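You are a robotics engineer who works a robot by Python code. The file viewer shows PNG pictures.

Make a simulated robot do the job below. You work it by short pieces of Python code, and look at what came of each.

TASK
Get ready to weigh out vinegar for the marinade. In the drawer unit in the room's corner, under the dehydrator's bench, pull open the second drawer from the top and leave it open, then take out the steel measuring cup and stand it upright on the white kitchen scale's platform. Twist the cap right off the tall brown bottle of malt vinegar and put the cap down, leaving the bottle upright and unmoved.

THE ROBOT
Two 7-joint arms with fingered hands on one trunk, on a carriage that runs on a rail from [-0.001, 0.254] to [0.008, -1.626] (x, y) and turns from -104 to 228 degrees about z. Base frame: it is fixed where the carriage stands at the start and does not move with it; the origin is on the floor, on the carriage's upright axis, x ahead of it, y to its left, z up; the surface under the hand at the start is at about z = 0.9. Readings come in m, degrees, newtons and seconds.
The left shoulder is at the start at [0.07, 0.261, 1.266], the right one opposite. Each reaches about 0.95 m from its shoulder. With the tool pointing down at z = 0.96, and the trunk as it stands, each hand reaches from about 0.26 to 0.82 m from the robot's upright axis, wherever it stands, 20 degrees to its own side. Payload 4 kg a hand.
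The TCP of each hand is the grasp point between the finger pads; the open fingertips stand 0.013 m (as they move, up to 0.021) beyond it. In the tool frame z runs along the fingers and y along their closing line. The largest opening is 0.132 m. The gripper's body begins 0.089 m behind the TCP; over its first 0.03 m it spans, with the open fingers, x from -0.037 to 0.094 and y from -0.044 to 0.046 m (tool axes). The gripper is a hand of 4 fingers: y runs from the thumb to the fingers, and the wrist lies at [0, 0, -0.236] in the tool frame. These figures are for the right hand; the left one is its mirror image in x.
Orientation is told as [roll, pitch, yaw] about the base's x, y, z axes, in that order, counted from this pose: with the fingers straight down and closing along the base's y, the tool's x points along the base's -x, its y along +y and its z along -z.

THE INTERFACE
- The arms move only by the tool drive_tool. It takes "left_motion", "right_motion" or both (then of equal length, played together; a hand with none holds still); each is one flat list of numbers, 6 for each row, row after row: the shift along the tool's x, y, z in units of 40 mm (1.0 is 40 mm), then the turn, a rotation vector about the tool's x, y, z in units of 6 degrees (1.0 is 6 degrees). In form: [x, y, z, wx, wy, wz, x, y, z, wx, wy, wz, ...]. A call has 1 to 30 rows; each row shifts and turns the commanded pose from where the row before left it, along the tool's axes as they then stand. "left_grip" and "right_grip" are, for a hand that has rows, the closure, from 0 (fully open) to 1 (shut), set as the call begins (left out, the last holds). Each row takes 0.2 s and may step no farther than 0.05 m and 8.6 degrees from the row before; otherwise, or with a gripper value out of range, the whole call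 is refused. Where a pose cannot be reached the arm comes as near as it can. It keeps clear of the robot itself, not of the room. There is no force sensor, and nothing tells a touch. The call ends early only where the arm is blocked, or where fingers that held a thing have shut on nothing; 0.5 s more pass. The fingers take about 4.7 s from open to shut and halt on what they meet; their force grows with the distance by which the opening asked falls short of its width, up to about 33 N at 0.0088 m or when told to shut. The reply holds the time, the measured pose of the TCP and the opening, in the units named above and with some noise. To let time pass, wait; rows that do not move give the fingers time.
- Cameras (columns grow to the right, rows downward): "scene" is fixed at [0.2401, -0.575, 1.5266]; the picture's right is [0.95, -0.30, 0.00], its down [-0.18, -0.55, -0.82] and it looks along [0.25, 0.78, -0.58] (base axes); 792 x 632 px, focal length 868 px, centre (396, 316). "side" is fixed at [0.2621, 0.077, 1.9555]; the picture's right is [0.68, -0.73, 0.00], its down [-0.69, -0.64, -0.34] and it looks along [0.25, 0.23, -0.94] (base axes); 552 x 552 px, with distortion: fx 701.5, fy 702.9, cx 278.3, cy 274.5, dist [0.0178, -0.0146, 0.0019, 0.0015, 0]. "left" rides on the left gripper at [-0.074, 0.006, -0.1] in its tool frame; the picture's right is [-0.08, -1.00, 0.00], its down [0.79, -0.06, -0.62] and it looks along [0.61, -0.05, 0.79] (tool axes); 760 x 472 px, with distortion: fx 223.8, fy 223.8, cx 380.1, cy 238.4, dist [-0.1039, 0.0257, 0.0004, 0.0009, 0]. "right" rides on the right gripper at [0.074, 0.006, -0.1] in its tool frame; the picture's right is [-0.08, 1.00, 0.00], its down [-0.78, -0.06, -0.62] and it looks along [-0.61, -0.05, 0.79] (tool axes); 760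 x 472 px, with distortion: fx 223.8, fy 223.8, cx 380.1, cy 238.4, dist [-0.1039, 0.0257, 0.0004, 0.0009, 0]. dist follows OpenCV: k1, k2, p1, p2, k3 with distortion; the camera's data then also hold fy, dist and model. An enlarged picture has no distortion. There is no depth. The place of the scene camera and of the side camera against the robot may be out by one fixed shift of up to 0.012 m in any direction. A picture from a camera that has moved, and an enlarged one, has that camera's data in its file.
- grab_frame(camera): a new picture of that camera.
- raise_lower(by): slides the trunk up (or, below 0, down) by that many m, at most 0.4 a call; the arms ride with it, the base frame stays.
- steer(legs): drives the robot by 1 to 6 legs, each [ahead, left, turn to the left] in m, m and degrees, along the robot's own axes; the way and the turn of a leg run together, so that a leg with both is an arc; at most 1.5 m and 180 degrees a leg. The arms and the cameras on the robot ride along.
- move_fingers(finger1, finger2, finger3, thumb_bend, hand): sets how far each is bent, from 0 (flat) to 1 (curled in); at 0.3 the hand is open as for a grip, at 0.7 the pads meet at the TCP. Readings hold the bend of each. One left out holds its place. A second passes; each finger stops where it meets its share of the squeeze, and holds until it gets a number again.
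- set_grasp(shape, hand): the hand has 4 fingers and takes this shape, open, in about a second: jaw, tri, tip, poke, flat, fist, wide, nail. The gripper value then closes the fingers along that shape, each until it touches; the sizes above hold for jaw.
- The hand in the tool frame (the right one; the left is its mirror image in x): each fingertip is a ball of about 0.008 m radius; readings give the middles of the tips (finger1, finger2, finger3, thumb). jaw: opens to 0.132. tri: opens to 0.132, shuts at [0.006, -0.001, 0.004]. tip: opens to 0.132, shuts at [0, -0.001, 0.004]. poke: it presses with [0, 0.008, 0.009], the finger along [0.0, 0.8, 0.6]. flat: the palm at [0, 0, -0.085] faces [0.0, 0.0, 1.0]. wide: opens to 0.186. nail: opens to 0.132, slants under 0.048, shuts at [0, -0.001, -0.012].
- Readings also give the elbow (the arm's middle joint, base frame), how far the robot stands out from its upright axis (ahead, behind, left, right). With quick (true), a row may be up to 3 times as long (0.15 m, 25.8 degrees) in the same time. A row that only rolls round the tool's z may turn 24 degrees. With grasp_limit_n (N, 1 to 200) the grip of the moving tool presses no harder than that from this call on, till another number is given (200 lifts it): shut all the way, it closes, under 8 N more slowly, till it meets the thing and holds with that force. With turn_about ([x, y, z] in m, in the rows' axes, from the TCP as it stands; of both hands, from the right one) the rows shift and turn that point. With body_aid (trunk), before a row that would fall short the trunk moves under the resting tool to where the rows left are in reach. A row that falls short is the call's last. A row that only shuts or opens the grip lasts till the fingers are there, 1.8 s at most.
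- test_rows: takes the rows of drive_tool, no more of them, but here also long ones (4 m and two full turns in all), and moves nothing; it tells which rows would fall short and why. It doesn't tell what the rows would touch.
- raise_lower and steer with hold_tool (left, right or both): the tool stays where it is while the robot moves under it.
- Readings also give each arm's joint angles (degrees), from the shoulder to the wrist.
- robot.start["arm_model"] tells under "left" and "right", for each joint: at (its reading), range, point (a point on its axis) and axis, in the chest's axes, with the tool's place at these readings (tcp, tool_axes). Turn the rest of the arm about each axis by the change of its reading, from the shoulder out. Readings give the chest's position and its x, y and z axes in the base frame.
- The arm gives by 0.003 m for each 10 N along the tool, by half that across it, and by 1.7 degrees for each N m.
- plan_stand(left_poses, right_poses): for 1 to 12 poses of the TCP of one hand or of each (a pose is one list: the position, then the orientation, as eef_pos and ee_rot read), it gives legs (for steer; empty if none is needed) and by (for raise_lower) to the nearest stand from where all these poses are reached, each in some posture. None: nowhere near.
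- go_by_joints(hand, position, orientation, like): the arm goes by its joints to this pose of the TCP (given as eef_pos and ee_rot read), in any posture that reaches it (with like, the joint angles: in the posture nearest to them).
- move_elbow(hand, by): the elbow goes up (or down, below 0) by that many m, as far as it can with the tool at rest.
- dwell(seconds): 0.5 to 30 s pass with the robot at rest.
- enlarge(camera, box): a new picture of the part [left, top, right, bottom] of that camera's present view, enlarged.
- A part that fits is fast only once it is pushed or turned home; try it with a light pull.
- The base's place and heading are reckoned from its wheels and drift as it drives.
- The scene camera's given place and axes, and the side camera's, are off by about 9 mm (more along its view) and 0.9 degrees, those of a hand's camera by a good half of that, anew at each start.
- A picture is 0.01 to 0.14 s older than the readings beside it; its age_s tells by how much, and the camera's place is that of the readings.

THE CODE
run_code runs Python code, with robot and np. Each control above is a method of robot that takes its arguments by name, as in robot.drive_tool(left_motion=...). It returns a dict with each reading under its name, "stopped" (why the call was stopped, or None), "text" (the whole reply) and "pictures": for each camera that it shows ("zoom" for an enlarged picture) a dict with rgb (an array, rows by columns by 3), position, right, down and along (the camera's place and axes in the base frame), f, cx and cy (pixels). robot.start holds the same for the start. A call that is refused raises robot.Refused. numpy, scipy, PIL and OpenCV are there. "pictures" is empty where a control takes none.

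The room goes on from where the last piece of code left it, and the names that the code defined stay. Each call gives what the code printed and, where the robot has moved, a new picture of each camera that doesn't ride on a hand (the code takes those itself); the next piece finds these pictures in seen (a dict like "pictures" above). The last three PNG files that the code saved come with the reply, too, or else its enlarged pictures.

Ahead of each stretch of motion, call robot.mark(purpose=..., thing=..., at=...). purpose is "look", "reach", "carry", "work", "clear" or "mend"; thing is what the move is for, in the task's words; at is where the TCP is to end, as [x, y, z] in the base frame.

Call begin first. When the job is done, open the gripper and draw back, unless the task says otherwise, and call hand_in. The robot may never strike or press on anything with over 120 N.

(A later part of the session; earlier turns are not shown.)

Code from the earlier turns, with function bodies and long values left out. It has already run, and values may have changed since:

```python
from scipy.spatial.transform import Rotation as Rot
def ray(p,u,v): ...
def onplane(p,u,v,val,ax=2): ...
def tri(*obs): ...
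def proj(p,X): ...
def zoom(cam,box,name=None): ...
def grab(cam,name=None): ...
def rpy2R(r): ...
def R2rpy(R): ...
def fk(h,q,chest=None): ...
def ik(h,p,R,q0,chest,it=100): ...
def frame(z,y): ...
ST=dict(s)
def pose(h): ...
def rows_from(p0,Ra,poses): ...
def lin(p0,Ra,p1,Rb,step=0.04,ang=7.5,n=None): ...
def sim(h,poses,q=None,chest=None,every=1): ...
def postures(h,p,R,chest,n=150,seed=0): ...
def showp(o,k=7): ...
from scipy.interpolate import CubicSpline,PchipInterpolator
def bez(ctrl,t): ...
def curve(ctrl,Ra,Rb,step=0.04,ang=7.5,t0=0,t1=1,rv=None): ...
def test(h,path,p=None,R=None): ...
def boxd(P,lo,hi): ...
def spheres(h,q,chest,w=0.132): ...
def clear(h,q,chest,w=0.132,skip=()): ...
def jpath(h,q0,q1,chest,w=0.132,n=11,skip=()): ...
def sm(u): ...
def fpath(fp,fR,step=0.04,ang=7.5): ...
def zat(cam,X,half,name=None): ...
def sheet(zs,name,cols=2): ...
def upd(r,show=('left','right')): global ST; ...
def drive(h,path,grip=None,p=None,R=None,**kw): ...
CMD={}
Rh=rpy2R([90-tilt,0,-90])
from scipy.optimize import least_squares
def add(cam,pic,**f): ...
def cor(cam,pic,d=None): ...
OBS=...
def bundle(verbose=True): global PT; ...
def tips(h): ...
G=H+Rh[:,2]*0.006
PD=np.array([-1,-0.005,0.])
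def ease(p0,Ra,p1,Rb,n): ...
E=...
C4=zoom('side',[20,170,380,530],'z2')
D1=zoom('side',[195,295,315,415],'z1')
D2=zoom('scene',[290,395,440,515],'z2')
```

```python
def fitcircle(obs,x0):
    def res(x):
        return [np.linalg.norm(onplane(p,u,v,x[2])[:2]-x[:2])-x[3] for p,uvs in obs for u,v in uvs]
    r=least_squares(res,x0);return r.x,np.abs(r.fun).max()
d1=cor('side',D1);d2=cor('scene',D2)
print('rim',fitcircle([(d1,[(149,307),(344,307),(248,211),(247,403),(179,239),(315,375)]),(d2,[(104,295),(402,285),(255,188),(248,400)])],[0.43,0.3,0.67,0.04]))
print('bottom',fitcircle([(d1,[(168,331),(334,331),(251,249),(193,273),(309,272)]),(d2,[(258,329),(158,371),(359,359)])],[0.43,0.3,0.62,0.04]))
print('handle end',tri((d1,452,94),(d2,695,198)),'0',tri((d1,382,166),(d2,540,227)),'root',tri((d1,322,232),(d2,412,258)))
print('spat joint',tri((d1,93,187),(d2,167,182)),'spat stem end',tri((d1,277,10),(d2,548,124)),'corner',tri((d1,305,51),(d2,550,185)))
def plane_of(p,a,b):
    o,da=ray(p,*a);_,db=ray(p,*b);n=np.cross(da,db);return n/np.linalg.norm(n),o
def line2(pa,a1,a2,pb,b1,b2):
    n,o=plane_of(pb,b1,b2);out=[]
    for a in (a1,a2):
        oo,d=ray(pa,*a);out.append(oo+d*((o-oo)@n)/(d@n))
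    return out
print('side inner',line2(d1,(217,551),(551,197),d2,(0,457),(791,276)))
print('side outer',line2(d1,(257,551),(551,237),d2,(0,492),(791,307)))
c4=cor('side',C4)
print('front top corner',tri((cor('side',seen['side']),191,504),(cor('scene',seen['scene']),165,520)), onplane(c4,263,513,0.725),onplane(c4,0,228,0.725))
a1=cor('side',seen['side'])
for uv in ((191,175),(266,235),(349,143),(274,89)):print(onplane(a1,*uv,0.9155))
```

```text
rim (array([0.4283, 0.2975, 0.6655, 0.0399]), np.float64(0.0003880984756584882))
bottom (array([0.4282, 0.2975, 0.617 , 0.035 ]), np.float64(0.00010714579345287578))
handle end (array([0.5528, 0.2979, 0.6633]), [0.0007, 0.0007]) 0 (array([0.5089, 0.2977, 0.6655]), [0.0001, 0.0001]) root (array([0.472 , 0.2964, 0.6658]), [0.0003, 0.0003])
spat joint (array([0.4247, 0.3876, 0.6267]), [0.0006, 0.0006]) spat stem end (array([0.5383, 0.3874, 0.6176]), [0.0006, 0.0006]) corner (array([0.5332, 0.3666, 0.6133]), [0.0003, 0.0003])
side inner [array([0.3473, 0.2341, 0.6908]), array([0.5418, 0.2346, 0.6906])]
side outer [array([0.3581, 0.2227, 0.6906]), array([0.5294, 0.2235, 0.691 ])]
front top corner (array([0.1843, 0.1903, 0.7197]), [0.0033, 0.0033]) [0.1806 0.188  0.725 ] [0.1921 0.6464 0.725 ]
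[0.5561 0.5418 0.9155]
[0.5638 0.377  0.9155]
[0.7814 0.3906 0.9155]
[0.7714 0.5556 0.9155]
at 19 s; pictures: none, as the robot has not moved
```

```python
OBS.pop('h2',None)
OBS.update({'front':([0.176,0.185,0.58],[0.2,0.665,0.727]),'h2':([0.13,0.34,0.645],[0.145,0.51,0.659]),'sideR':([0.19,0.222,0.6],[0.6,0.2345,0.691]),'sideL':([0.19,0.615,0.6],[0.6,0.63,0.691]),'floor':([0.19,0.22,0.59],[0.6,0.63,0.614])})
CUP=np.array([0.4283,0.2975,0.651]);Rc=rpy2R([0,0,53])
p,R=CMD['left'];p=p+[0.001,-0.0005,-0.003];CMD['left']=(p,R)
b=p-Rh[:,2]*0.032
above=CUP+[0,0,0.085]
path=lin(p,R,b,R,n=2)+fpath(lambda t:bez([b,b+[-0.02,0,0.18],[0.40,0.31,0.86],above],t),lambda t:rpy2R([50*(1-sm((t-0.03)/0.6)),0,-90+143*sm((t-0.15)/0.8)]),ang=8.2)
test('left',path+[(CUP,Rc)])
def simc(h,path,w,q=None,skip=()):
    q=ST[h+'_joint angles'] if q is None else q;ch=ST['chest position']
    for i,(pp,RR) in enumerate(path):
        q,e,pts=ik(h,pp,RR,q,ch);print(i,pp.round(3),R2rpy(RR).round(0),q.round(0),round(e,4),pts[3].round(2),clear(h,q,ch,w(i) if callable(w) else w,skip)[0])
    return q
qc=simc('left',path+[(CUP,Rc)],lambda i:min(0.098,0.034+0.0056*max(0,i-1)))
```

```text
24 1 left hand would fall short: row 2, 3, 4, 5, 6, 7, 8, 9, 10, 11, 12, 13, 14, 15, 16, 17, 18, 19 (row 2: joint 1, 7 at its end (1 is at the shoulder); short by 0.014 m and 0.0 degrees; another posture of the arm reaches the last pose; with body_aid the robot looks for a place from which the rows are in reach)
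0 [0.128 0.424 0.658] [ 50.   0. -90.] [ -66.   43.    8.   86. -155.  -25. -161.] 0.0 [-0.16  0.42  1.13] (0.002, 'fing', 'h2')
1 [0.116 0.424 0.669] [ 50.   0. -90.] [ -66.   44.    7.   87. -151.  -27. -164.] 0.0339 [-0.16  0.42  1.13] (-0.013, 'thumb', 'h2')
2 [0.117 0.421 0.708] [ 46.   0. -90.] [ -66.   41.   23.  104. -164.  -14. -149.] 0.1751 [-0.17  0.41  1.13] (0.015, 'thumb', 'front')
3 [0.128 0.416 0.741] [ 39.   0. -89.] [ -66.   34.   46.  124. -164.  -16. -132.] 0.445 [-0.19  0.39  1.13] (0.149, 'wrist', 'wall')
4 [0.138 0.412 0.756] [ 36.   0. -81.] [ -66.   33.   46.  131. -162.   -1. -137.] 0.4102 [-0.19  0.39  1.12] (0.162, 'thumb', 'top')
5 [0.149 0.407 0.77 ] [ 33.   0. -74.] [ -66.   28.   36.  122. -132.   24. -172.] 0.1461 [-0.21  0.35  1.11] (0.059, 'thumb', 'front')
6 [0.163 0.401 0.781] [ 29.   0. -67.] [ -66.   18.   40.  126. -137.   42. -172.] 0.0334 [-0.24  0.3   1.1 ] (0.022, 'thumb', 'front')
7 [0.178 0.395 0.791] [ 26.  -0. -59.] [ -62.   16.   42.  131. -143.   57. -165.] 0.0 [-0.23  0.28  1.08] (0.035, 'thumb', 'front')
8 [0.194 0.389 0.8  ] [ 22.   0. -52.] [ -55.   15.   42.  134. -147.   70. -157.] 0.0001 [-0.21  0.28  1.05] (0.037, 'thumb', 'front')
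9 [0.211 0.382 0.807] [ 19.   0. -45.] [ -48.   16.   42.  135. -150.   83. -149.] 0.0 [-0.17  0.29  1.01] (0.043, 'thumb', 'front')
10 [0.229 0.375 0.812] [ 15.   0. -37.] [ -40.   17.   40.  135. -152.   94. -142.] 0.0 [-0.14  0.29  0.98] (0.05, 'thumb', 'front')
11 [0.248 0.368 0.816] [ 12.   0. -30.] [ -33.   18.   39.  134. -154.  103. -136.] 0.0 [-0.1   0.29  0.96] (0.06, 'thumb', 'front')
12 [0.267 0.36  0.818] [  9.   0. -22.] [ -26.   17.   38.  132. -155.  110. -130.] 0.0 [-0.06  0.29  0.94] (0.074, 'thumb', 'front')
13 [0.286 0.353 0.818] [  5.   0. -15.] [ -20.   17.   36.  129. -156.  115. -124.] 0.0001 [-0.03  0.29  0.93] (0.093, 'thumb', 'front')
14 [0.305 0.345 0.817] [ 2.  0. -8.] [ -18.   22.   32.  124. -150.  115. -111.] 0.0001 [-0.01  0.32  0.94] (0.11, 'fing', 'front')
15 [0.325 0.338 0.815] [0. 0. 0.] [ -15.   24.   29.  121. -149.  115. -101.] 0.0001 [0.01 0.33 0.94] (0.107, 'cam', 'top')
16 [0.344 0.33  0.81 ] [0. 0. 8.] [ -12.   24.   26.  119. -151.  115.  -92.] 0.0001 [0.03 0.32 0.93] (0.089, 'cam', 'top')
17 [0.363 0.323 0.804] [ 0.  0. 16.] [  -9.   22.   24.  117. -153.  115.  -84.] 0.0001 [0.05 0.32 0.93] (0.073, 'cam', 'top')
18 [0.38  0.317 0.796] [ 0.  0. 24.] [  -6.   20.   23.  115. -157.  115.  -78.] 0.0001 [0.06 0.3  0.92] (0.061, 'cam', 'top')
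19 [0.395 0.311 0.786] [ 0.  0. 33.] [  -4.   17.   23.  112. -161.  115.  -72.] 0.0 [0.08 0.28 0.91] (0.051, 'cam', 'top')
20 [0.407 0.306 0.775] [ 0.  0. 41.] [  -2.   15.   22.  110. -164.  113.  -66.] 0.0001 [0.09 0.27 0.91] (0.045, 'cam', 'top')
21 [0.418 0.302 0.761] [ 0.  0. 49.] [  -1.   16.   20.  107. -164.  111.  -56.] 0.0001 [0.09 0.27 0.91] (0.043, 'cam', 'top')
22 [0.428 0.298 0.736] [ 0.  0. 53.] [  -0.   16.   18.  102. -164.  106.  -51.] 0.0001 [0.1  0.27 0.91] (0.033, 'thumb', 'sideR')
23 [0.428 0.298 0.651] [ 0.  0. 53.] [  -1.   16.   14.   89. -164.   91.  -51.] 0.0001 [0.09 0.27 0.91] (0.014, 'thumb', 'sideR')
at 19 s; pictures: scene, side
```

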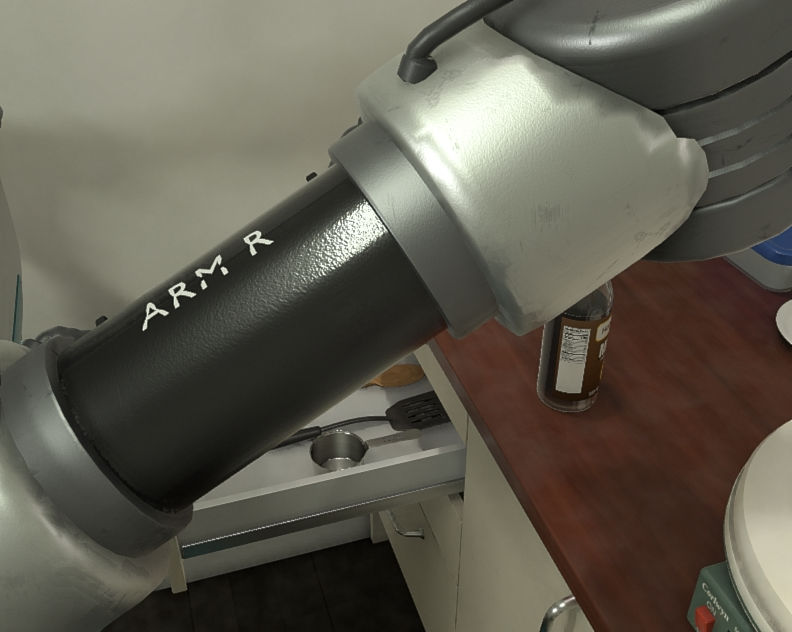

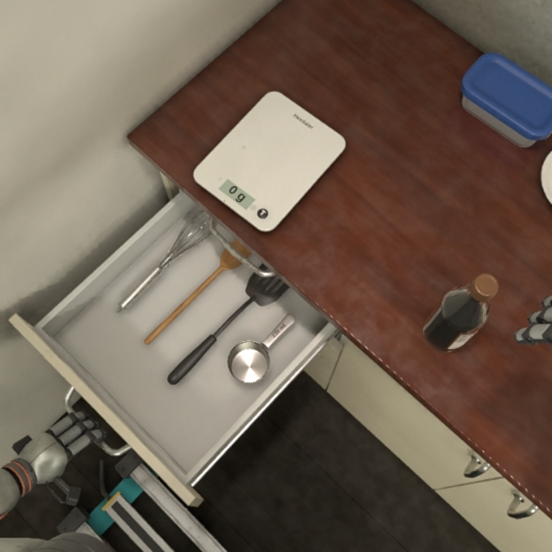

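```python
from scipy.spatial.transform import RotationSpline
def spl(keys,step=0.04,ang=8.0):
    P=np.array([k[0] for k in keys],float);A=np.array([k[1] for k in keys],float)
    d=np.maximum(np.linalg.norm(np.diff(P,axis=0),axis=1)/step,np.linalg.norm(np.diff(A,axis=0),axis=1)/ang)
    t=np.r_[0,np.cumsum(d)];t/=t[-1];fp=PchipInterpolator(t,P);fa=PchipInterpolator(t,A)
    return fpath(lambda u:fp(u),lambda u:rpy2R(fa(u)),step,ang)
keys=[(p,[50,0,-90]),([0.122,0.423,0.664],[42,0,-89]),([0.116,0.421,0.685],[32,0,-72]),([0.116,0.418,0.72],[22,0,-48]),([0.14,0.41,0.765],[12,0,-25]),([0.28,0.35,0.785],[0,0,15]),([0.41,0.302,0.765],[0,0,48]),(above,[0,0,53])]
path=spl(keys);test('left',path+[(CUP,Rc)])
qc=simc('left',path+[(CUP,Rc)],lambda i:min(0.098,0.034+0.0056*max(0,i-1)))
for cz in (1.266,1.40):
    print(cz);showp(postures('left',above,Rc,[0,-0.099,cz],n=50))
```

```text
22 1 left hand would fall short: row 1, 2, 3, 4, 5, 6, 7, 8, 9, 10, 11, 12, 13, 14, 15, 16 (row 1: joint 1, 7 at its end (1 is at the shoulder); short by 0.014 m and 4.0 degrees; another posture of the arm reaches the last pose; with body_aid the robot looks for a place from which the rows are in reach)
0 [0.122 0.423 0.663] [ 42.   0. -89.] [ -66.   46.    9.   92. -148.  -15. -164.] 0.0523 [-0.15  0.43  1.13] (-0.013, 'fing', 'front')
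1 [0.118 0.422 0.674] [ 37.   0. -84.] [ -66.   43.   15.   99. -143.   -5. -167.] 0.0986 [-0.16  0.42  1.13] (-0.013, 'thumb', 'front')
2 [0.116 0.422 0.68 ] [ 34.   0. -77.] [ -66.   36.   20.  103. -137.    5. -172.] 0.0912 [-0.18  0.39  1.12] (-0.013, 'thumb', 'front')
3 [0.116 0.421 0.688] [ 31.   0. -70.] [ -66.   28.   25.  107. -138.   16. -172.] 0.0643 [-0.21  0.35  1.11] (-0.013, 'fing', 'front')
4 [0.116 0.42  0.698] [ 28.  -0. -63.] [ -66.   20.   31.  111. -139.   28. -172.] 0.025 [-0.23  0.31  1.1 ] (-0.013, 'fing', 'front')
5 [0.116 0.419 0.708] [ 25.   0. -56.] [ -65.   15.   35.  115. -143.   39. -168.] 0.0 [-0.24  0.28  1.09] (0.004, 'fing', 'front')
6 [0.116 0.418 0.719] [ 22.   0. -48.] [ -63.   12.   39.  119. -145.   49. -162.] 0.0 [-0.24  0.26  1.08] (0.002, 'fing', 'front')
7 [0.119 0.417 0.734] [ 19.   0. -41.] [ -60.   10.   42.  122. -146.   59. -156.] 0.0 [-0.23  0.25  1.06] (0.005, 'fing', 'front')
8 [0.126 0.414 0.75 ] [ 16.   0. -34.] [ -57.   10.   44.  125. -147.   70. -150.] 0.0 [-0.22  0.25  1.05] (0.015, 'fing', 'front')
9 [0.136 0.411 0.763] [ 13.   0. -27.] [ -53.   11.   46.  127. -147.   79. -143.] 0.0 [-0.2   0.26  1.03] (0.025, 'fing', 'front')
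10 [0.15  0.406 0.769] [ 10.  -0. -20.] [ -48.   12.   47.  128. -148.   87. -137.] 0.0 [-0.18  0.26  1.01] (0.03, 'fing', 'front')
11 [0.17  0.398 0.774] [  7.   0. -13.] [ -42.   12.   47.  127. -148.   95. -130.] 0.0 [-0.15  0.26  0.99] (0.024, 'thumb', 'front')
12 [0.196 0.386 0.779] [ 4.  0. -6.] [ -36.   13.   46.  127. -150.  102. -123.] 0.0 [-0.12  0.27  0.96] (0.026, 'thumb', 'front')
13 [0.226 0.373 0.782] [2. 0. 1.] [ -29.   12.   44.  126. -152.  108. -116.] 0.0 [-0.08  0.26  0.94] (0.036, 'fing', 'front')
14 [0.257 0.36  0.784] [0. 0. 9.] [ -23.   11.   42.  124. -155.  112. -109.] 0.0 [-0.05  0.26  0.92] (0.043, 'fing', 'front')
15 [0.286 0.348 0.785] [ 0.  0. 17.] [ -17.   10.   40.  123. -160.  114. -102.] 0.0 [-0.01  0.25  0.91] (0.056, 'fing', 'front')
16 [0.316 0.336 0.784] [ 0.  0. 24.] [ -13.   10.   36.  121. -162.  115.  -92.] 0.0004 [0.01 0.25 0.91] (0.074, 'fing', 'front')
17 [0.347 0.324 0.78 ] [ 0.  0. 32.] [ -10.   11.   32.  118. -164.  115.  -81.] 0.0001 [0.04 0.25 0.9 ] (0.077, 'thumb', 'sideR')
18 [0.378 0.312 0.775] [ 0.  0. 40.] [  -6.   13.   26.  114. -164.  114.  -69.] 0.0001 [0.06 0.26 0.91] (0.069, 'thumb', 'sideR')
19 [0.408 0.303 0.766] [ 0.  0. 47.] [  -2.   15.   22.  109. -164.  112.  -58.] 0.0001 [0.09 0.27 0.91] (0.052, 'cam', 'top')
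20 [0.428 0.298 0.736] [ 0.  0. 53.] [  -0.   16.   18.  102. -164.  106.  -51.] 0.0001 [0.1  0.27 0.91] (0.033, 'thumb', 'sideR')
21 [0.428 0.298 0.651] [ 0.  0. 53.] [  -1.   16.   14.   89. -164.   91.  -51.] 0.0001 [0.09 0.27 0.91] (0.014, 'thumb', 'sideR')
1.266
   [  92.   52. -147.   93.  -93.   34.    5.] [0.31 0.45 1.25] 0
   [  92.   52. -147.   93.  -93.   34.    5.] [0.31 0.45 1.25] 0
   [  89.   54. -142.   93.  -95.   37.    4.] [0.3  0.45 1.24] 5
   [  86.   57. -137.   93.  -97.   40.    4.] [0.29 0.46 1.23] 10
   [  78.   60. -125.   93. -101.   46.    3.] [0.27 0.47 1.21] 22
   [  58.   64.  -97.   94. -108.   56.   -1.] [0.23 0.48 1.16] 50
   [  16.   57.  -37.   95. -124.   77.  -13.] [0.15 0.46 1.06] 38
   [  13.   55.  -32.   95. -126.   79.  -14.] [0.15 0.46 1.05] 36
   [   1.   38.   -4.   98. -142.   94.  -29.] [0.11 0.39 0.97] 21
   [  -1.   25.   10.  100. -155.  102.  -42.] [0.1  0.32 0.93] 9
   [ 10. -12.  44. 108. 164. 107. -85.] [0.16 0.11 0.91] 0
   [ 13. -16.  49. 109. 159. 105. -90.] [0.17 0.08 0.92] 5
   [  82.  -23.  136.  115.  124.   51. -144.] [0.41 0.04 1.19] 0
   [  77.   63. -129.  115.   56.  -49. -150.] [0.25 0.48 1.2 ] 18
   [  76.   63. -127.  115.   56.  -50. -150.] [0.25 0.48 1.2 ] 20
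   [  13.   57.  -46.  114.   48.  -79. -172.] [0.14 0.46 1.06] 0
   [ 79. -23. 125.  93. -75. -52.  64.] [0.41 0.04 1.18] 0
   [ 79. -23. 125.  93. -75. -52.  64.] [0.41 0.04 1.18] 0
   [ 81. -22. 127.  93. -76. -50.  63.] [0.42 0.05 1.19] 1
   [ 81. -22. 128.  93. -76. -50.  63.] [0.42 0.05 1.19] 1
   [ 81. -21. 129.  93. -76. -49.  63.] [0.42 0.05 1.19] 2
1.4
   [  71.   40. -147.   71.  -79.   20.   -6.] [0.34 0.39 1.28] 0
   [  66.   44. -135.   70.  -88.   27.   -4.] [0.32 0.41 1.27] 12
   [  64.   46. -129.   70.  -92.   30.   -4.] [0.31 0.41 1.26] 18
   [  45.   52.  -94.   71. -108.   44.   -9.] [0.25 0.43 1.22] 53
   [  13.   45.  -39.   73. -131.   64.  -23.] [0.16 0.41 1.13] 33
   [  13.   44.  -38.   73. -132.   65.  -23.] [0.16 0.41 1.13] 32
   [   2.   29.   -6.   76. -150.   77.  -38.] [0.11 0.34 1.07] 14
   [  -0.   16.   12.   79. -164.   83.  -51.] [0.1  0.27 1.04] 0
   [ 10. -12.  51.  86. 164.  83. -85.] [0.16 0.11 1.04] 0
   [ 10. -12.  51.  86. 164.  83. -85.] [0.16 0.11 1.04] 0
   [  58.  -22.  125.   92.  131.   51. -132.] [0.36 0.05 1.2 ] 1
   [  71.  -12.  147.   92.  128.   35. -148.] [0.41 0.1  1.25] 0
   [  67.   47. -139.   92.   51.  -29. -140.] [0.31 0.42 1.27] 8
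   [  21.   50.  -67.   91.   45.  -59. -172.] [0.17 0.43 1.16] 0
   [  5.  38. -36.  90.  34. -73. 172.] [0.12 0.37 1.1 ] 0
   [ 63. -17. 125.  71. -72. -43.  73.] [0.39 0.08 1.22] 6
   [ 65. -16. 129.  71. -75. -41.  72.] [0.39 0.09 1.23] 7
   [ 67. -14. 133.  71. -78. -39.  71.] [0.4  0.1  1.24] 9
   [ 72.  -7. 147.  70. -89. -29.  69.] [0.42 0.13 1.26] 0
at 19 s; pictures: scene, side
```

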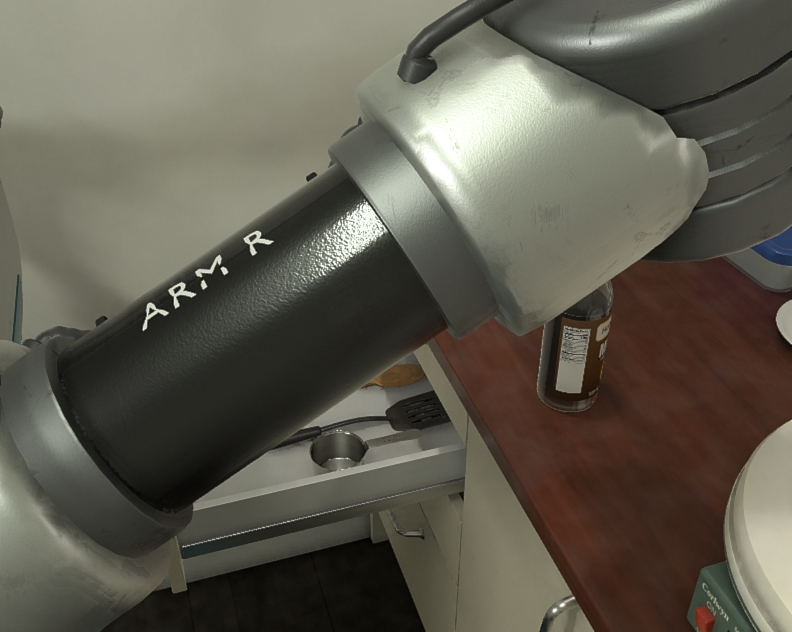

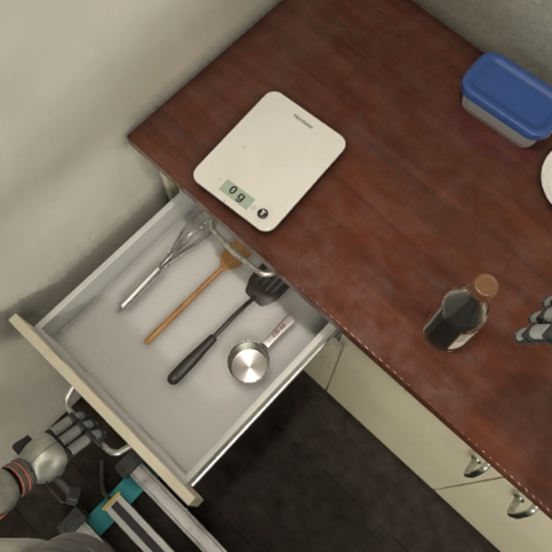

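```python
b=np.array([0.126,0.4235,0.654])
test('left',lin(p,R,b,R,n=3));qb=simc('left',lin(p,R,b,R,n=3),0.05)
ch=np.array(ST['chest position'])+[0,0,0.135]
above=CUP+[-0.005,0,0.105]
for seed in ([45,52,-94,71,-108,44,-9],[25,50,-60,73,-120,58,-17]):
    qa,e,_=ik('left',above,Rc,seed,ch);print(qa.round(0),e)
    jpath('left',qb,qa,ch,w=0.05)
```

```text
3 1 every row is in reach
0 [0.136 0.424 0.65 ] [ 50.   0. -90.] [ -64.   43.    6.   85. -156.  -24. -160.] 0.0001 [-0.16  0.42  1.12] (-0.0, 'fing', 'front')
1 [0.131 0.424 0.652] [ 50.   0. -90.] [ -65.   43.    7.   85. -156.  -25. -160.] 0.0 [-0.16  0.42  1.12] (0.005, 'fing', 'front')
2 [0.126 0.424 0.654] [ 50.   0. -90.] [ -65.   42.    7.   85. -156.  -25. -160.] 0.0 [-0.16  0.42  1.12] (0.004, 'fing', 'h2')
[  46.   54.  -95.   76. -110.   46.   -6.] 4.584891515911353e-06
    0.0 [0.126 0.424 0.789] [ 0.77  0.   -0.64] (0.06, 'thumb', 'front')
    0.1 [0.174 0.373 0.749] [ 0.73 -0.05 -0.68] (0.006, 'thumb', 'front')
    0.2 [0.22  0.322 0.721] [ 0.69 -0.12 -0.72] (-0.013, 'thumb', 'front')
    0.3 [0.262 0.276 0.703] [ 0.63 -0.2  -0.75] (-0.003, 'thumb', 'front')
    0.4 [0.297 0.238 0.693] [ 0.55 -0.26 -0.79] (0.004, 'thumb', 'sideR')
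    0.5 [0.327 0.212 0.69 ] [ 0.46 -0.29 -0.84] (-0.01, 'fing', 'sideR')
    0.6 [0.352 0.2   0.691] [ 0.37 -0.3  -0.88] (-0.013, 'fing', 'sideR')
    0.7 [0.373 0.204 0.698] [ 0.27 -0.27 -0.92] (-0.013, 'fing', 'sideR')
    0.8 [0.391 0.223 0.71 ] [ 0.18 -0.2  -0.96] (-0.007, 'fing', 'sideR')
    0.9 [0.408 0.255 0.729] [ 0.09 -0.11 -0.99] (0.022, 'thumb', 'sideR')
    1.0 [0.423 0.297 0.756] [ 0.  0. -1.] (0.043, 'cam', 'top')
[  25.   52.  -60.   77. -122.   58.  -14.] 1.3511663751102724e-06
    0.0 [0.126 0.424 0.789] [ 0.77  0.   -0.64] (0.06, 'thumb', 'front')
    0.1 [0.166 0.397 0.753] [ 0.72 -0.01 -0.69] (0.014, 'thumb', 'front')
    0.2 [0.206 0.369 0.725] [ 0.67 -0.04 -0.74] (-0.013, 'thumb', 'front')
    0.3 [0.245 0.342 0.705] [ 0.61 -0.07 -0.79] (-0.005, 'thumb', 'front')
    0.4 [0.28  0.317 0.692] [ 0.54 -0.1  -0.84] (0.019, 'hand', 'front')
    0.5 [0.313 0.297 0.687] [ 0.46 -0.13 -0.88] (0.014, 'thumb', 'sideR')
    0.6 [0.341 0.282 0.688] [ 0.37 -0.14 -0.92] (-0.001, 'thumb', 'sideR')
    0.7 [0.366 0.275 0.696] [ 0.28 -0.13 -0.95] (-0.006, 'thumb', 'sideR')
    0.8 [0.388 0.275 0.71 ] [ 0.19 -0.11 -0.98] (0.006, 'thumb', 'sideR')
    0.9 [0.407 0.283 0.73 ] [ 0.09 -0.06 -0.99] (0.027, 'thumb', 'sideR')
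    1.0 [0.423 0.297 0.756] [ 0. -0. -1.] (0.043, 'cam', 'top')
at 19 s; pictures: scene, side
```

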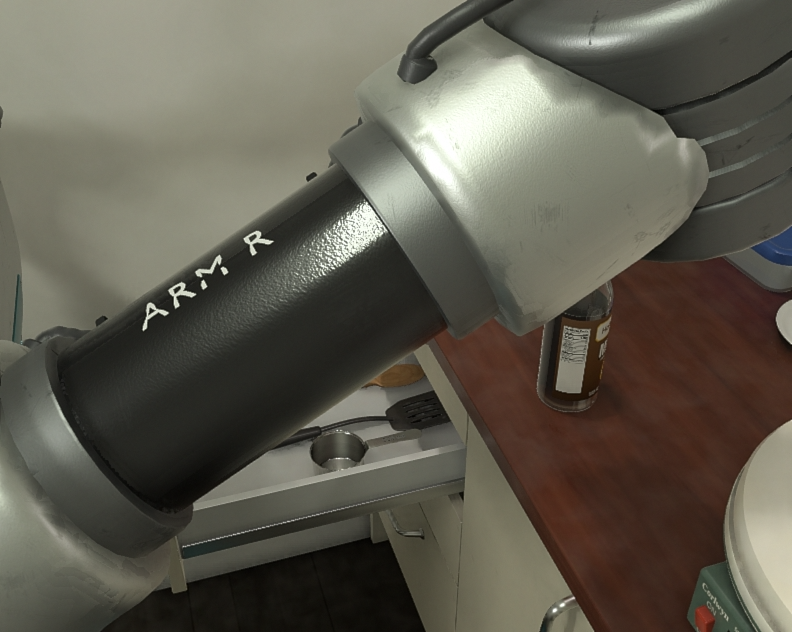

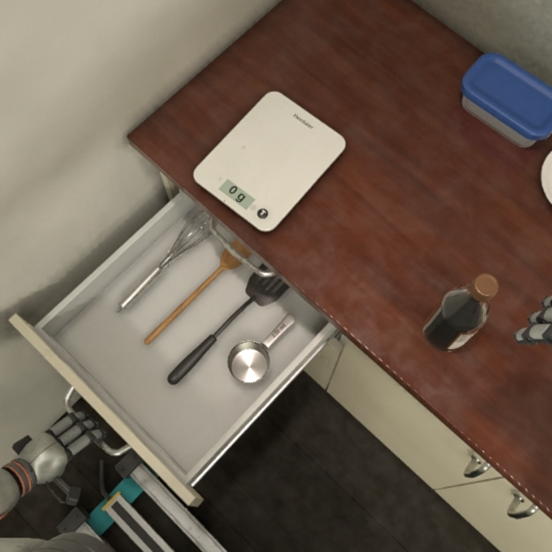

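```python
up=np.array([0,0,0.135])
SC=np.array([0.678,0.467,0.9155+0.037])
def reachcup(b):
    return spl([(b,[50,0,-90]),([0.22,0.39,0.79],[36,0,-50]),([0.33,0.34,0.785],[14,0,5]),([0.41,0.303,0.765],[1,0,46]),(CUP+[0,0,0.075],[0,0,53])])
def carry(c):
    return spl([(c,[0,0,53]),(c+[-0.005,0,0.04],[0,0,53]),(c+[-0.045,0.0,0.13],[0,0,53]),([0.385,0.32,0.92],[0,0,53]),([0.45,0.36,1.0],[0,0,53]),([0.62,0.44,1.01],[0,0,53]),(SC+[0,0,0.025],[0,0,53])],step=0.03)
pa=reachcup(b+up)+lin(CUP+[0,0,0.075],Rc,CUP,Rc);pb=carry(CUP)
full=lin(p,R,b,R,n=1)+[(x-up,y) for x,y in pa+pb[::-1][::4][::-1]]
test('left',full)
sv=ST['chest position'];ST['chest position']=ch
qc=simc('left',pa+pb,0.098,q=qb);ST['chest position']=sv
```

```text
29 1 left hand would fall short: row 8, 9, 10, 11, 12, 13, 14, 15, 16, 17, 18, 19, 20, 21, 22, 23, 24, 25, 26, 27, 28, 29 (row 8: joint 5, 7 at its end (1 is at the shoulder); short by 0.017 m and 8.0 degrees; another posture of the arm reaches the last pose; with body_aid the robot looks for a place from which the rows are in reach)
0 [0.144 0.418 0.789] [ 48.   0. -83.] [ -65.   37.   11.   91. -151.  -15. -164.] 0.0 [-0.18  0.39  1.25] (0.054, 'thumb', 'front')
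1 [0.162 0.412 0.79 ] [ 45.   0. -75.] [ -63.   30.   16.   96. -148.   -4. -169.] 0.0 [-0.2   0.36  1.23] (0.038, 'thumb', 'front')
2 [0.179 0.406 0.79 ] [ 43.   0. -68.] [ -59.   21.   21.  100. -149.    9. -172.] 0.0001 [-0.21  0.31  1.2 ] (0.024, 'thumb', 'front')
3 [0.196 0.399 0.79 ] [ 40.   0. -61.] [ -53.   11.   27.  105. -153.   21. -172.] 0.0 [-0.2   0.25  1.16] (0.011, 'thumb', 'front')
4 [0.212 0.393 0.79 ] [ 37.   0. -54.] [ -47.    3.   32.  108. -159.   32. -172.] 0.0 [-0.18  0.2   1.13] (0.008, 'thumb', 'front')
5 [0.228 0.387 0.79 ] [ 35.   0. -46.] [ -40.   -6.   37.  111. -164.   41. -172.] 0.0058 [-0.15  0.14  1.1 ] (0.011, 'thumb', 'front')
6 [0.243 0.381 0.79 ] [ 32.   0. -39.] [ -32.  -14.   43.  113. -164.   50. -172.] 0.0472 [-0.1   0.1   1.08] (0.036, 'thumb', 'front')
7 [0.257 0.374 0.789] [ 29.   0. -32.] [ -24.  -20.   49.  115. -164.   57. -172.] 0.0883 [-0.05  0.06  1.06] (0.078, 'thumb', 'front')
8 [0.271 0.368 0.789] [ 26.   0. -25.] [ -33.   35.    2.  113. -164.   73.  -97.] 0.0766 [-0.07  0.37  1.13] (0.045, 'thumb', 'front')
9 [0.285 0.361 0.788] [ 23.   0. -18.] [ -19.   53.  -21.  109. -164.   75.  -71.] 0.0016 [0.02 0.45 1.17] (0.062, 'thumb', 'front')
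10 [0.299 0.355 0.787] [ 20.   0. -11.] [ -16.   50.  -19.  106. -160.   78.  -70.] 0.0 [0.03 0.44 1.16] (0.082, 'thumb', 'front')
11 [0.313 0.348 0.786] [17.  0. -4.] [ -13.   48.  -17.  103. -156.   80.  -68.] 0.0 [0.04 0.43 1.14] (0.079, 'thumb', 'sideR')
12 [0.327 0.341 0.785] [15.  0.  3.] [ -11.   45.  -15.  100. -154.   82.  -65.] 0.0 [0.05 0.42 1.13] (0.075, 'thumb', 'sideR')
13 [0.341 0.335 0.784] [12.  0. 11.] [  -9.   43.  -13.   97. -152.   83.  -63.] 0.0 [0.06 0.41 1.12] (0.073, 'thumb', 'sideR')
14 [0.355 0.328 0.782] [ 9.  0. 18.] [  -8.   40.  -11.   95. -150.   84.  -59.] 0.0 [0.06 0.4  1.11] (0.071, 'thumb', 'sideR')
15 [0.368 0.321 0.78 ] [ 7.  0. 25.] [  -6.   38.   -9.   92. -149.   84.  -56.] 0.0 [0.07 0.39 1.1 ] (0.068, 'cam', 'top')
16 [0.382 0.315 0.776] [ 4.  0. 33.] [  -5.   35.   -7.   90. -149.   84.  -52.] 0.0 [0.08 0.38 1.09] (0.06, 'cam', 'top')
17 [0.397 0.308 0.771] [ 2.  0. 40.] [  -4.   33.   -5.   87. -149.   83.  -47.] 0.0 [0.08 0.36 1.09] (0.053, 'cam', 'top')
18 [0.414 0.302 0.761] [ 1.  0. 47.] [  -2.   30.   -3.   83. -150.   82.  -43.] 0.0 [0.09 0.35 1.08] (0.045, 'cam', 'top')
19 [0.428 0.298 0.726] [ 0.  0. 53.] [   1.   26.   -3.   75. -153.   77.  -41.] 0.0 [0.11 0.32 1.07] (0.026, 'thumb', 'sideR')
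20 [0.428 0.298 0.688] [ 0.  0. 53.] [   3.   24.   -3.   66. -154.   70.  -44.] 0.0 [0.12 0.31 1.06] (0.014, 'thumb', 'sideR')
21 [0.428 0.298 0.651] [ 0.  0. 53.] [   6.   22.   -3.   56. -155.   64.  -47.] 0.0001 [0.14 0.3  1.06] (0.014, 'thumb', 'sideR')
22 [0.425 0.298 0.681] [ 0.  0. 53.] [   3.   24.   -3.   65. -154.   69.  -44.] 0.0 [0.12 0.31 1.06] (0.014, 'thumb', 'sideR')
23 [0.417 0.298 0.709] [ 0.  0. 53.] [   0.   26.   -3.   73. -153.   74.  -42.] 0.0 [0.1  0.32 1.06] (0.016, 'thumb', 'sideR')
24 [0.402 0.298 0.735] [ 0.  0. 53.] [  -3.   28.   -2.   81. -152.   78.  -39.] 0.0 [0.08 0.33 1.07] (0.032, 'thumb', 'sideR')
25 [0.387 0.298 0.761] [ 0.  0. 53.] [  -7.   30.   -1.   88. -150.   81.  -37.] 0.0 [0.06 0.35 1.08] (0.055, 'thumb', 'sideR')
26 [0.383 0.298 0.791] [ 0.  0. 53.] [  -8.   31.    0.   94. -149.   85.  -35.] 0.0 [0.06 0.36 1.08] (0.082, 'cam', 'top')
27 [0.383 0.3   0.82 ] [ 0.  0. 53.] [  -8.   33.    2.   98. -147.   89.  -34.] 0.0 [0.06 0.37 1.09] (0.084, 'cam', 'top')
28 [0.384 0.304 0.85 ] [ 0.  0. 53.] [  -9.   35.    3.  102. -145.   93.  -33.] 0.0 [0.06 0.38 1.09] (0.089, 'thumb', 'top')
29 [0.384 0.31  0.879] [ 0.  0. 53.] [  -8.   36.    5.  105. -143.   97.  -32.] 0.0 [0.06 0.39 1.1 ] (0.086, 'thumb', 'top')
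30 [0.385 0.317 0.909] [ 0.  0. 53.] [  -8.   38.    7.  108. -141.  100.  -31.] 0.0 [0.06 0.4  1.11] (0.085, 'thumb', 'top')
31 [0.389 0.325 0.937] [ 0.  0. 53.] [  -7.   40.    9.  110. -138.  104.  -31.] 0.0 [0.07 0.41 1.12] (0.086, 'thumb', 'top')
32 [0.402 0.334 0.962] [ 0.  0. 53.] [  -3.   41.    9.  109. -136.  107.  -31.] 0.0 [0.09 0.41 1.12] (0.084, 'thumb', 'top')
33 [0.42  0.344 0.983] [ 0.  0. 53.] [   1.   42.    9.  107. -135.  109.  -32.] 0.0 [0.11 0.42 1.13] (0.085, 'thumb', 'top')
34 [0.443 0.356 0.998] [ 0.  0. 53.] [   6.   43.    8.  103. -135.  111.  -33.] 0.0 [0.13 0.42 1.14] (0.085, 'thumb', 'top')
35 [0.469 0.37  1.003] [ 0.  0. 53.] [  11.   43.    6.   98. -136.  111.  -36.] 0.0 [0.15 0.42 1.14] (0.083, 'thumb', 'top')
36 [0.496 0.383 1.005] [ 0.  0. 53.] [  16.   43.    4.   92. -137.  110.  -38.] 0.0 [0.18 0.42 1.15] (0.076, 'thumb', 'scale')
37 [0.523 0.396 1.007] [ 0.  0. 53.] [  21.   43.    2.   85. -139.  109.  -41.] 0.0 [0.2  0.42 1.16] (0.073, 'thumb', 'scale')
38 [0.55  0.408 1.008] [ 0.  0. 53.] [  27.   42.   -1.   79. -141.  108.  -45.] 0.0 [0.22 0.41 1.17] (0.073, 'thumb', 'scale')
39 [0.577 0.421 1.009] [ 0.  0. 53.] [  32.   41.   -3.   71. -143.  106.  -48.] 0.0 [0.25 0.4  1.18] (0.073, 'thumb', 'scale')
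40 [0.605 0.433 1.01 ] [ 0.  0. 53.] [  38.   39.   -4.   62. -146.  104.  -51.] 0.0 [0.28 0.4  1.19] (0.074, 'thumb', 'scale')
41 [0.632 0.445 1.008] [ 0.  0. 53.] [  45.   38.   -6.   52. -149.  100.  -55.] 0.0001 [0.3  0.39 1.21] (0.072, 'fing', 'scale')
42 [0.656 0.457 0.995] [ 0.  0. 53.] [  52.   35.   -7.   39. -153.   94.  -60.] 0.0 [0.33 0.37 1.24] (0.059, 'thumb', 'scale')
43 [0.678 0.467 0.978] [ 0.  0. 53.] [  63.   32.   -6.   17. -160.   83.  -66.] 0.0 [0.37 0.36 1.28] (0.042, 'thumb', 'scale')
at 19 s; pictures: scene, side
```

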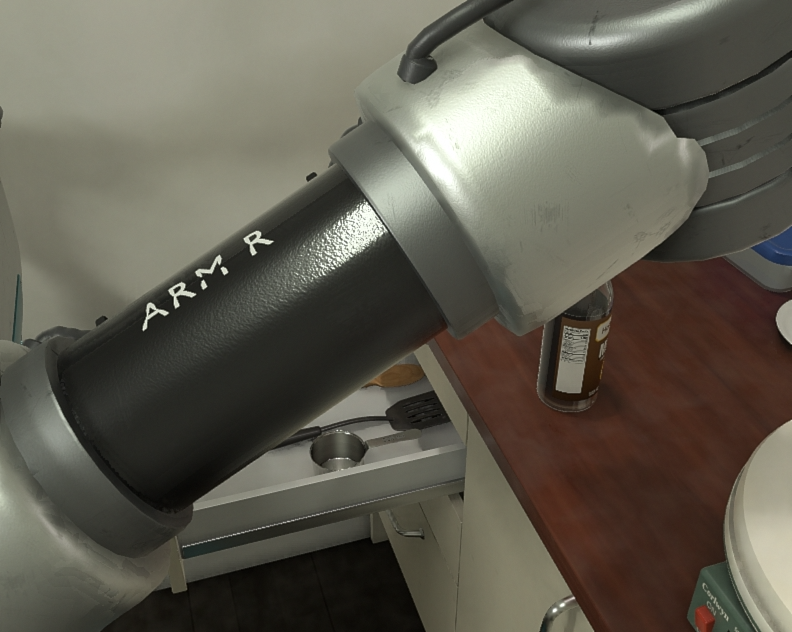

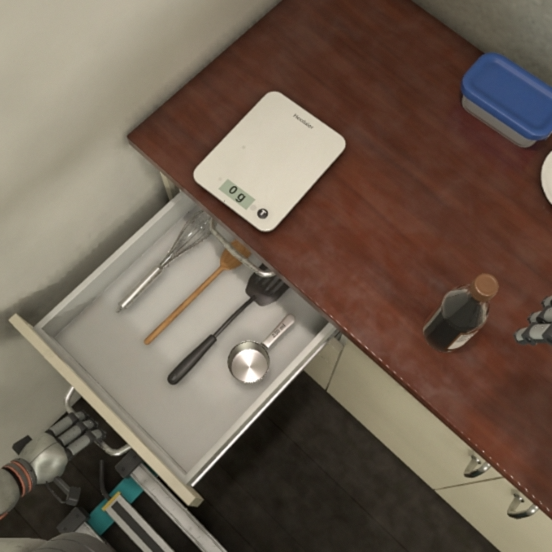

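```python
def sw2R(a): # lean toward +x, lean toward +y, twist
    return Rot.from_rotvec(np.radians([a[1],-a[0],0])).as_matrix()@rpy2R([0,0,a[2]])
def spl2(keys,step=0.04,ang=8.0):
    P=np.array([k[0] for k in keys],float);A=np.array([k[1] for k in keys],float)
    d=np.maximum(np.linalg.norm(np.diff(P,axis=0),axis=1)/step,np.linalg.norm(np.diff(A,axis=0),axis=1)/ang)
    t=np.r_[0,np.cumsum(d)];t/=t[-1];fp=PchipInterpolator(t,P);fa=PchipInterpolator(t,A)
    return fpath(lambda u:fp(u),lambda u:sw2R(fa(u)),step,ang)
print(np.abs(sw2R([50,0,-90])-Rh).max())
ac=[3.6,4.8,54];Rc=sw2R(ac);up=np.array([0,0,0.12])
SC=np.array([0.673,0.465,0.9155+0.037])
def reachcup(b):
    return spl2([(b,[50,0,-90]),([0.22,0.39,0.795],[34,-8,-50]),([0.33,0.34,0.79],[14,-3,5]),([0.41,0.303,0.765],[4,4,47]),(CUP+[0,0,0.065],ac)])
def carry(c):
    return spl2([(c,ac),(c+[-0.005,0,0.04],ac),(c+[-0.045,0.0,0.13],ac),([0.385,0.32,0.92],ac),([0.45,0.36,0.995],ac),([0.62,0.44,1.005],ac),(SC+[0,0,0.025],ac)],step=0.03)
pa=reachcup(b+up)+lin(CUP+[0,0,0.065],Rc,CUP,Rc);pb=carry(CUP)+[(SC,Rc)]
full=lin(p,R,b,R,n=1)+[(x-up,y) for x,y in pa+pb[::-1][::4][::-1]]
test('left',full)
sv=ST['chest position'];ST['chest position']=np.array(sv)+up
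qc=simc('left',pa+pb,lambda i:min(0.098,0.05+0.0056*i),q=qb);ST['chest position']=sv
```

```text
1.1458488449611126e-16
30 1 every row is in reach
0 [0.141 0.418 0.779] [ 47.  -6. -87.] [ -66.   47.    6.   88. -151.  -21. -154.] 0.0 [-0.15  0.43  1.25] (0.043, 'thumb', 'front')
1 [0.157 0.413 0.784] [ 44. -12. -82.] [ -66.   51.    4.   91. -147.  -18. -148.] 0.0003 [-0.13  0.45  1.26] (0.034, 'thumb', 'front')
2 [0.172 0.408 0.788] [ 40. -17. -77.] [ -66.   55.    3.   93. -143.  -15. -143.] 0.0 [-0.11  0.47  1.27] (0.028, 'thumb', 'front')
3 [0.187 0.403 0.791] [ 35. -22. -72.] [ -65.   58.    2.   95. -138.  -11. -137.] 0.0 [-0.09  0.48  1.28] (0.025, 'thumb', 'front')
4 [0.202 0.397 0.794] [ 29. -25. -65.] [ -64.   62.    1.   96. -134.   -8. -131.] 0.0 [-0.07  0.49  1.28] (0.027, 'thumb', 'front')
5 [0.217 0.391 0.795] [ 24. -27. -57.] [ -62.   64.   -1.   97. -129.   -4. -127.] 0.0 [-0.06  0.5   1.28] (0.031, 'thumb', 'front')
6 [0.232 0.385 0.795] [ 18. -28. -49.] [ -59.   64.   -1.   98. -125.    2. -124.] 0.0 [-0.05  0.5   1.27] (0.034, 'thumb', 'front')
7 [0.247 0.379 0.795] [ 12. -27. -40.] [ -56.   62.    1.   99. -121.   10. -121.] 0.0001 [-0.06  0.49  1.26] (0.041, 'thumb', 'front')
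8 [0.261 0.372 0.794] [  8. -26. -32.] [ -52.   57.    4.  100. -121.   20. -118.] 0.0 [-0.07  0.48  1.24] (0.052, 'thumb', 'front')
9 [0.275 0.366 0.794] [  4. -24. -24.] [ -48.   53.    6.  101. -124.   30. -112.] 0.0 [-0.07  0.46  1.21] (0.066, 'thumb', 'front')
10 [0.289 0.359 0.793] [  0. -22. -16.] [ -43.   49.    7.  102. -127.   39. -105.] 0.0 [-0.07  0.45  1.19] (0.083, 'thumb', 'front')
11 [0.303 0.352 0.792] [ -2. -19.  -8.] [ -38.   46.    7.  102. -130.   47.  -97.] 0.0 [-0.06  0.44  1.17] (0.092, 'fing', 'front')
12 [0.317 0.346 0.791] [ -3. -16.  -1.] [ -33.   44.    7.  102. -134.   54.  -90.] 0.0 [-0.05  0.42  1.15] (0.096, 'thumb', 'sideR')
13 [0.332 0.339 0.79 ] [ -4. -13.   6.] [ -29.   41.    7.  102. -137.   60.  -82.] 0.0 [-0.03  0.41  1.13] (0.093, 'thumb', 'sideR')
14 [0.345 0.333 0.788] [ -5. -11.  14.] [ -24.   39.    6.  101. -140.   66.  -75.] 0.0 [-0.02  0.4   1.11] (0.089, 'thumb', 'sideR')
15 [0.359 0.326 0.786] [-4. -9. 21.] [ -20.   36.    5.  100. -143.   72.  -68.] 0.0 [-0.    0.38  1.09] (0.085, 'thumb', 'sideR')
16 [0.372 0.32  0.783] [-3. -7. 28.] [ -16.   33.    5.   99. -147.   76.  -61.] 0.0 [0.02 0.37 1.08] (0.08, 'thumb', 'sideR')
17 [0.386 0.313 0.778] [-2. -6. 35.] [ -12.   30.    4.   97. -151.   80.  -55.] 0.0 [0.03 0.35 1.07] (0.073, 'cam', 'top')
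18 [0.4   0.307 0.771] [-1. -6. 43.] [  -9.   27.    4.   94. -156.   82.  -48.] 0.0 [0.05 0.34 1.06] (0.062, 'cam', 'top')
19 [0.417 0.301 0.752] [-0. -6. 50.] [  -5.   24.    4.   90. -160.   82.  -43.] 0.0 [0.07 0.31 1.04] (0.048, 'thumb', 'sideR')
20 [0.428 0.297 0.716] [-0. -6. 54.] [  -2.   21.    3.   81. -163.   77.  -41.] 0.0 [0.09 0.3  1.04] (0.021, 'thumb', 'sideR')
21 [0.428 0.298 0.684] [-0. -6. 54.] [  -1.   20.    2.   74. -164.   71.  -42.] 0.0001 [0.1  0.29 1.04] (0.016, 'thumb', 'sideR')
22 [0.428 0.298 0.651] [-0. -6. 54.] [   1.   19.    1.   66. -164.   65.  -43.] 0.0001 [0.11 0.29 1.04] (0.014, 'fing', 'floor')
23 [0.425 0.298 0.68 ] [-0. -6. 54.] [  -1.   21.    1.   74. -163.   70.  -41.] 0.0 [0.1  0.29 1.04] (0.016, 'thumb', 'sideR')
24 [0.417 0.298 0.708] [-0. -6. 54.] [  -4.   22.    1.   81. -162.   75.  -40.] 0.0 [0.08 0.3  1.04] (0.018, 'thumb', 'sideR')
25 [0.403 0.298 0.734] [-0. -6. 54.] [  -7.   24.    2.   88. -161.   79.  -38.] 0.0 [0.06 0.31 1.04] (0.032, 'thumb', 'sideR')
26 [0.388 0.298 0.759] [-0. -6. 54.] [ -10.   25.    4.   95. -159.   83.  -37.] 0.0 [0.04 0.32 1.05] (0.054, 'thumb', 'sideR')
27 [0.383 0.298 0.788] [-0. -6. 54.] [ -11.   27.    5.  101. -158.   87.  -35.] 0.0 [0.04 0.33 1.05] (0.081, 'thumb', 'sideR')
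28 [0.383 0.3   0.818] [-0. -6. 54.] [ -11.   28.    6.  105. -156.   91.  -34.] 0.0 [0.04 0.34 1.06] (0.092, 'cam', 'top')
29 [0.384 0.304 0.847] [-0. -6. 54.] [ -11.   29.    7.  109. -154.   95.  -34.] 0.0 [0.04 0.35 1.06] (0.089, 'thumb', 'top')
30 [0.384 0.309 0.876] [-0. -6. 54.] [ -11.   31.    9.  112. -152.   99.  -33.] 0.0 [0.04 0.36 1.07] (0.085, 'thumb', 'top')
31 [0.385 0.316 0.904] [-0. -6. 54.] [ -10.   33.   11.  115. -150.  103.  -33.] 0.0 [0.05 0.37 1.08] (0.084, 'thumb', 'top')
32 [0.387 0.324 0.932] [-0. -6. 54.] [  -8.   34.   13.  116. -147.  107.  -33.] 0.0 [0.06 0.38 1.08] (0.085, 'thumb', 'top')
33 [0.4   0.333 0.957] [-0. -6. 54.] [  -5.   36.   14.  116. -146.  110.  -33.] 0.0 [0.08 0.39 1.09] (0.082, 'thumb', 'top')
34 [0.419 0.343 0.977] [-0. -6. 54.] [  -1.   37.   14.  114. -145.  113.  -34.] 0.0 [0.1  0.39 1.09] (0.081, 'thumb', 'top')
35 [0.441 0.355 0.992] [-0. -6. 54.] [   4.   38.   13.  110. -144.  114.  -35.] 0.0 [0.12 0.4  1.1 ] (0.081, 'thumb', 'top')
36 [0.466 0.369 0.997] [-0. -6. 54.] [   9.   39.   11.  105. -145.  114.  -37.] 0.0 [0.15 0.4  1.11] (0.078, 'thumb', 'top')
37 [0.493 0.382 1.   ] [-0. -6. 54.] [  13.   39.    9.  100. -146.  113.  -39.] 0.0 [0.17 0.4  1.11] (0.072, 'thumb', 'scale')
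38 [0.519 0.394 1.002] [-0. -6. 54.] [  18.   39.    7.   94. -147.  111.  -42.] 0.0 [0.19 0.4  1.12] (0.068, 'thumb', 'scale')
39 [0.546 0.406 1.003] [-0. -6. 54.] [  23.   38.    5.   87. -149.  110.  -44.] 0.0 [0.21 0.4  1.13] (0.068, 'thumb', 'scale')
40 [0.573 0.418 1.004] [-0. -6. 54.] [  28.   38.    4.   80. -151.  108.  -47.] 0.0 [0.24 0.39 1.14] (0.068, 'thumb', 'scale')
41 [0.599 0.43  1.005] [-0. -6. 54.] [  33.   37.    2.   73. -153.  105.  -50.] 0.0 [0.26 0.39 1.16] (0.068, 'fing', 'scale')
42 [0.626 0.443 1.004] [-0. -6. 54.] [  39.   36.    0.   64. -155.  102.  -53.] 0.0 [0.29 0.38 1.17] (0.066, 'fing', 'scale')
43 [0.651 0.454 0.993] [-0. -6. 54.] [  44.   35.   -1.   54. -158.   98.  -56.] 0.0 [0.31 0.37 1.19] (0.055, 'fing', 'scale')
44 [0.673 0.465 0.978] [-0. -6. 54.] [  50.   33.   -1.   42. -162.   91.  -59.] 0.0 [0.33 0.36 1.21] (0.039, 'fing', 'scale')
45 [0.673 0.465 0.952] [-0. -6. 54.] [  50.   32.   -1.   38. -162.   87.  -60.] 0.0 [0.33 0.36 1.21] (0.014, 'fing', 'scale')
at 19 s; pictures: scene, side
```

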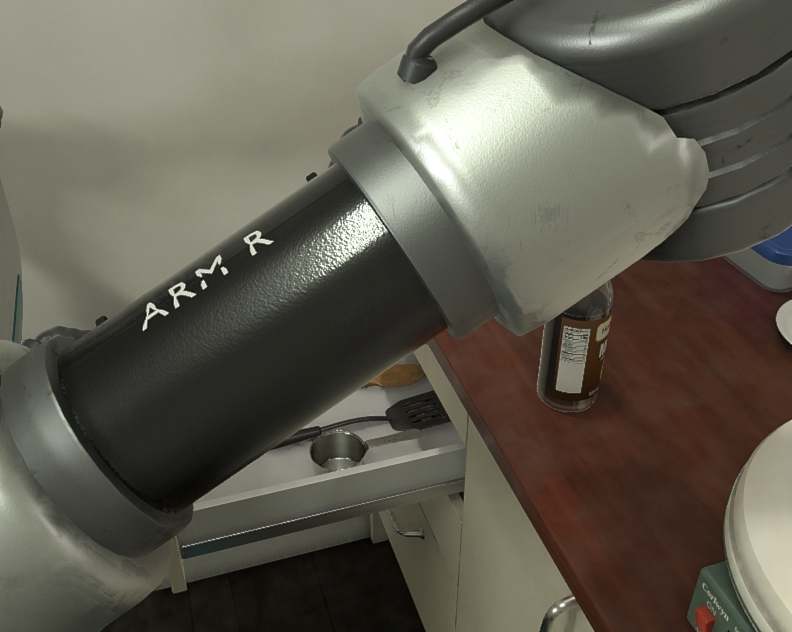

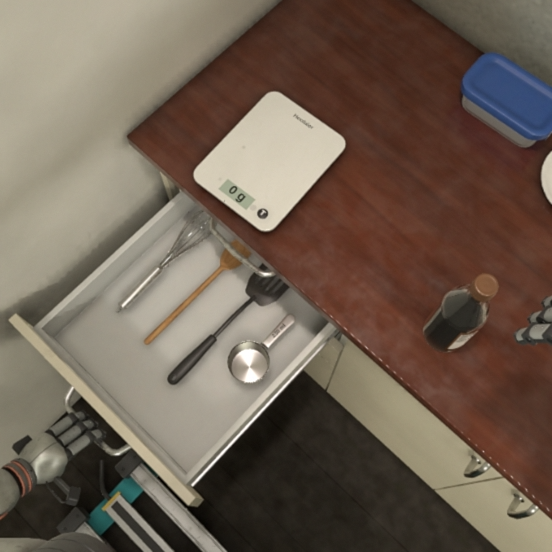

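```python
robot.mark(purpose='clear',thing='second drawer from the top',at=(b+up).tolist())
r=drive('left',[(p,R)],grip=0.8)
r=drive('left',lin(p,R,b,R,n=3),grip=0.62)
print(tips('left'))
g=grab('left','l')
```

```text
stopped: None clock 20.9 chest [0.0007, -0.0983, 1.2653]
left [0.1403, 0.422, 0.6507] [50.0, -0.2, -89.8] w 0.0262 bend [0.62, 0.62, 0.62, 0.62] q [-63.6, 42.9, 6.5, 85.5, -155.3, -23.9, -160.1] elb [-0.156, 0.4179, 1.1167]
left joints allow a turn about the tool's z of [10.0, -360.0]
err [-0.0003 -0.0015  0.0026] [-0.2 -0.   0.2]
stopped: None clock 21.9 chest [0.0007, -0.0983, 1.2653]
left [0.1248, 0.4228, 0.6557] [50.0, -0.2, -89.8] w 0.0493 bend [0.55, 0.55, 0.55, 0.55] q [-65.7, 42.5, 7.2, 85.8, -155.2, -25.2, -160.4] elb [-0.1639, 0.4173, 1.124]
left joints allow a turn about the tool's z of [10.0, -360.0]
err [-0.0012 -0.0007  0.0017] [-0.2 -0.   0.2]
[[0.1497 0.3997 0.6783]
 [0.1496 0.4229 0.6777]
 [0.1498 0.4463 0.6776]
 [0.1058 0.4228 0.6271]]
at 22 s; pictures: scene, side, l.png
```

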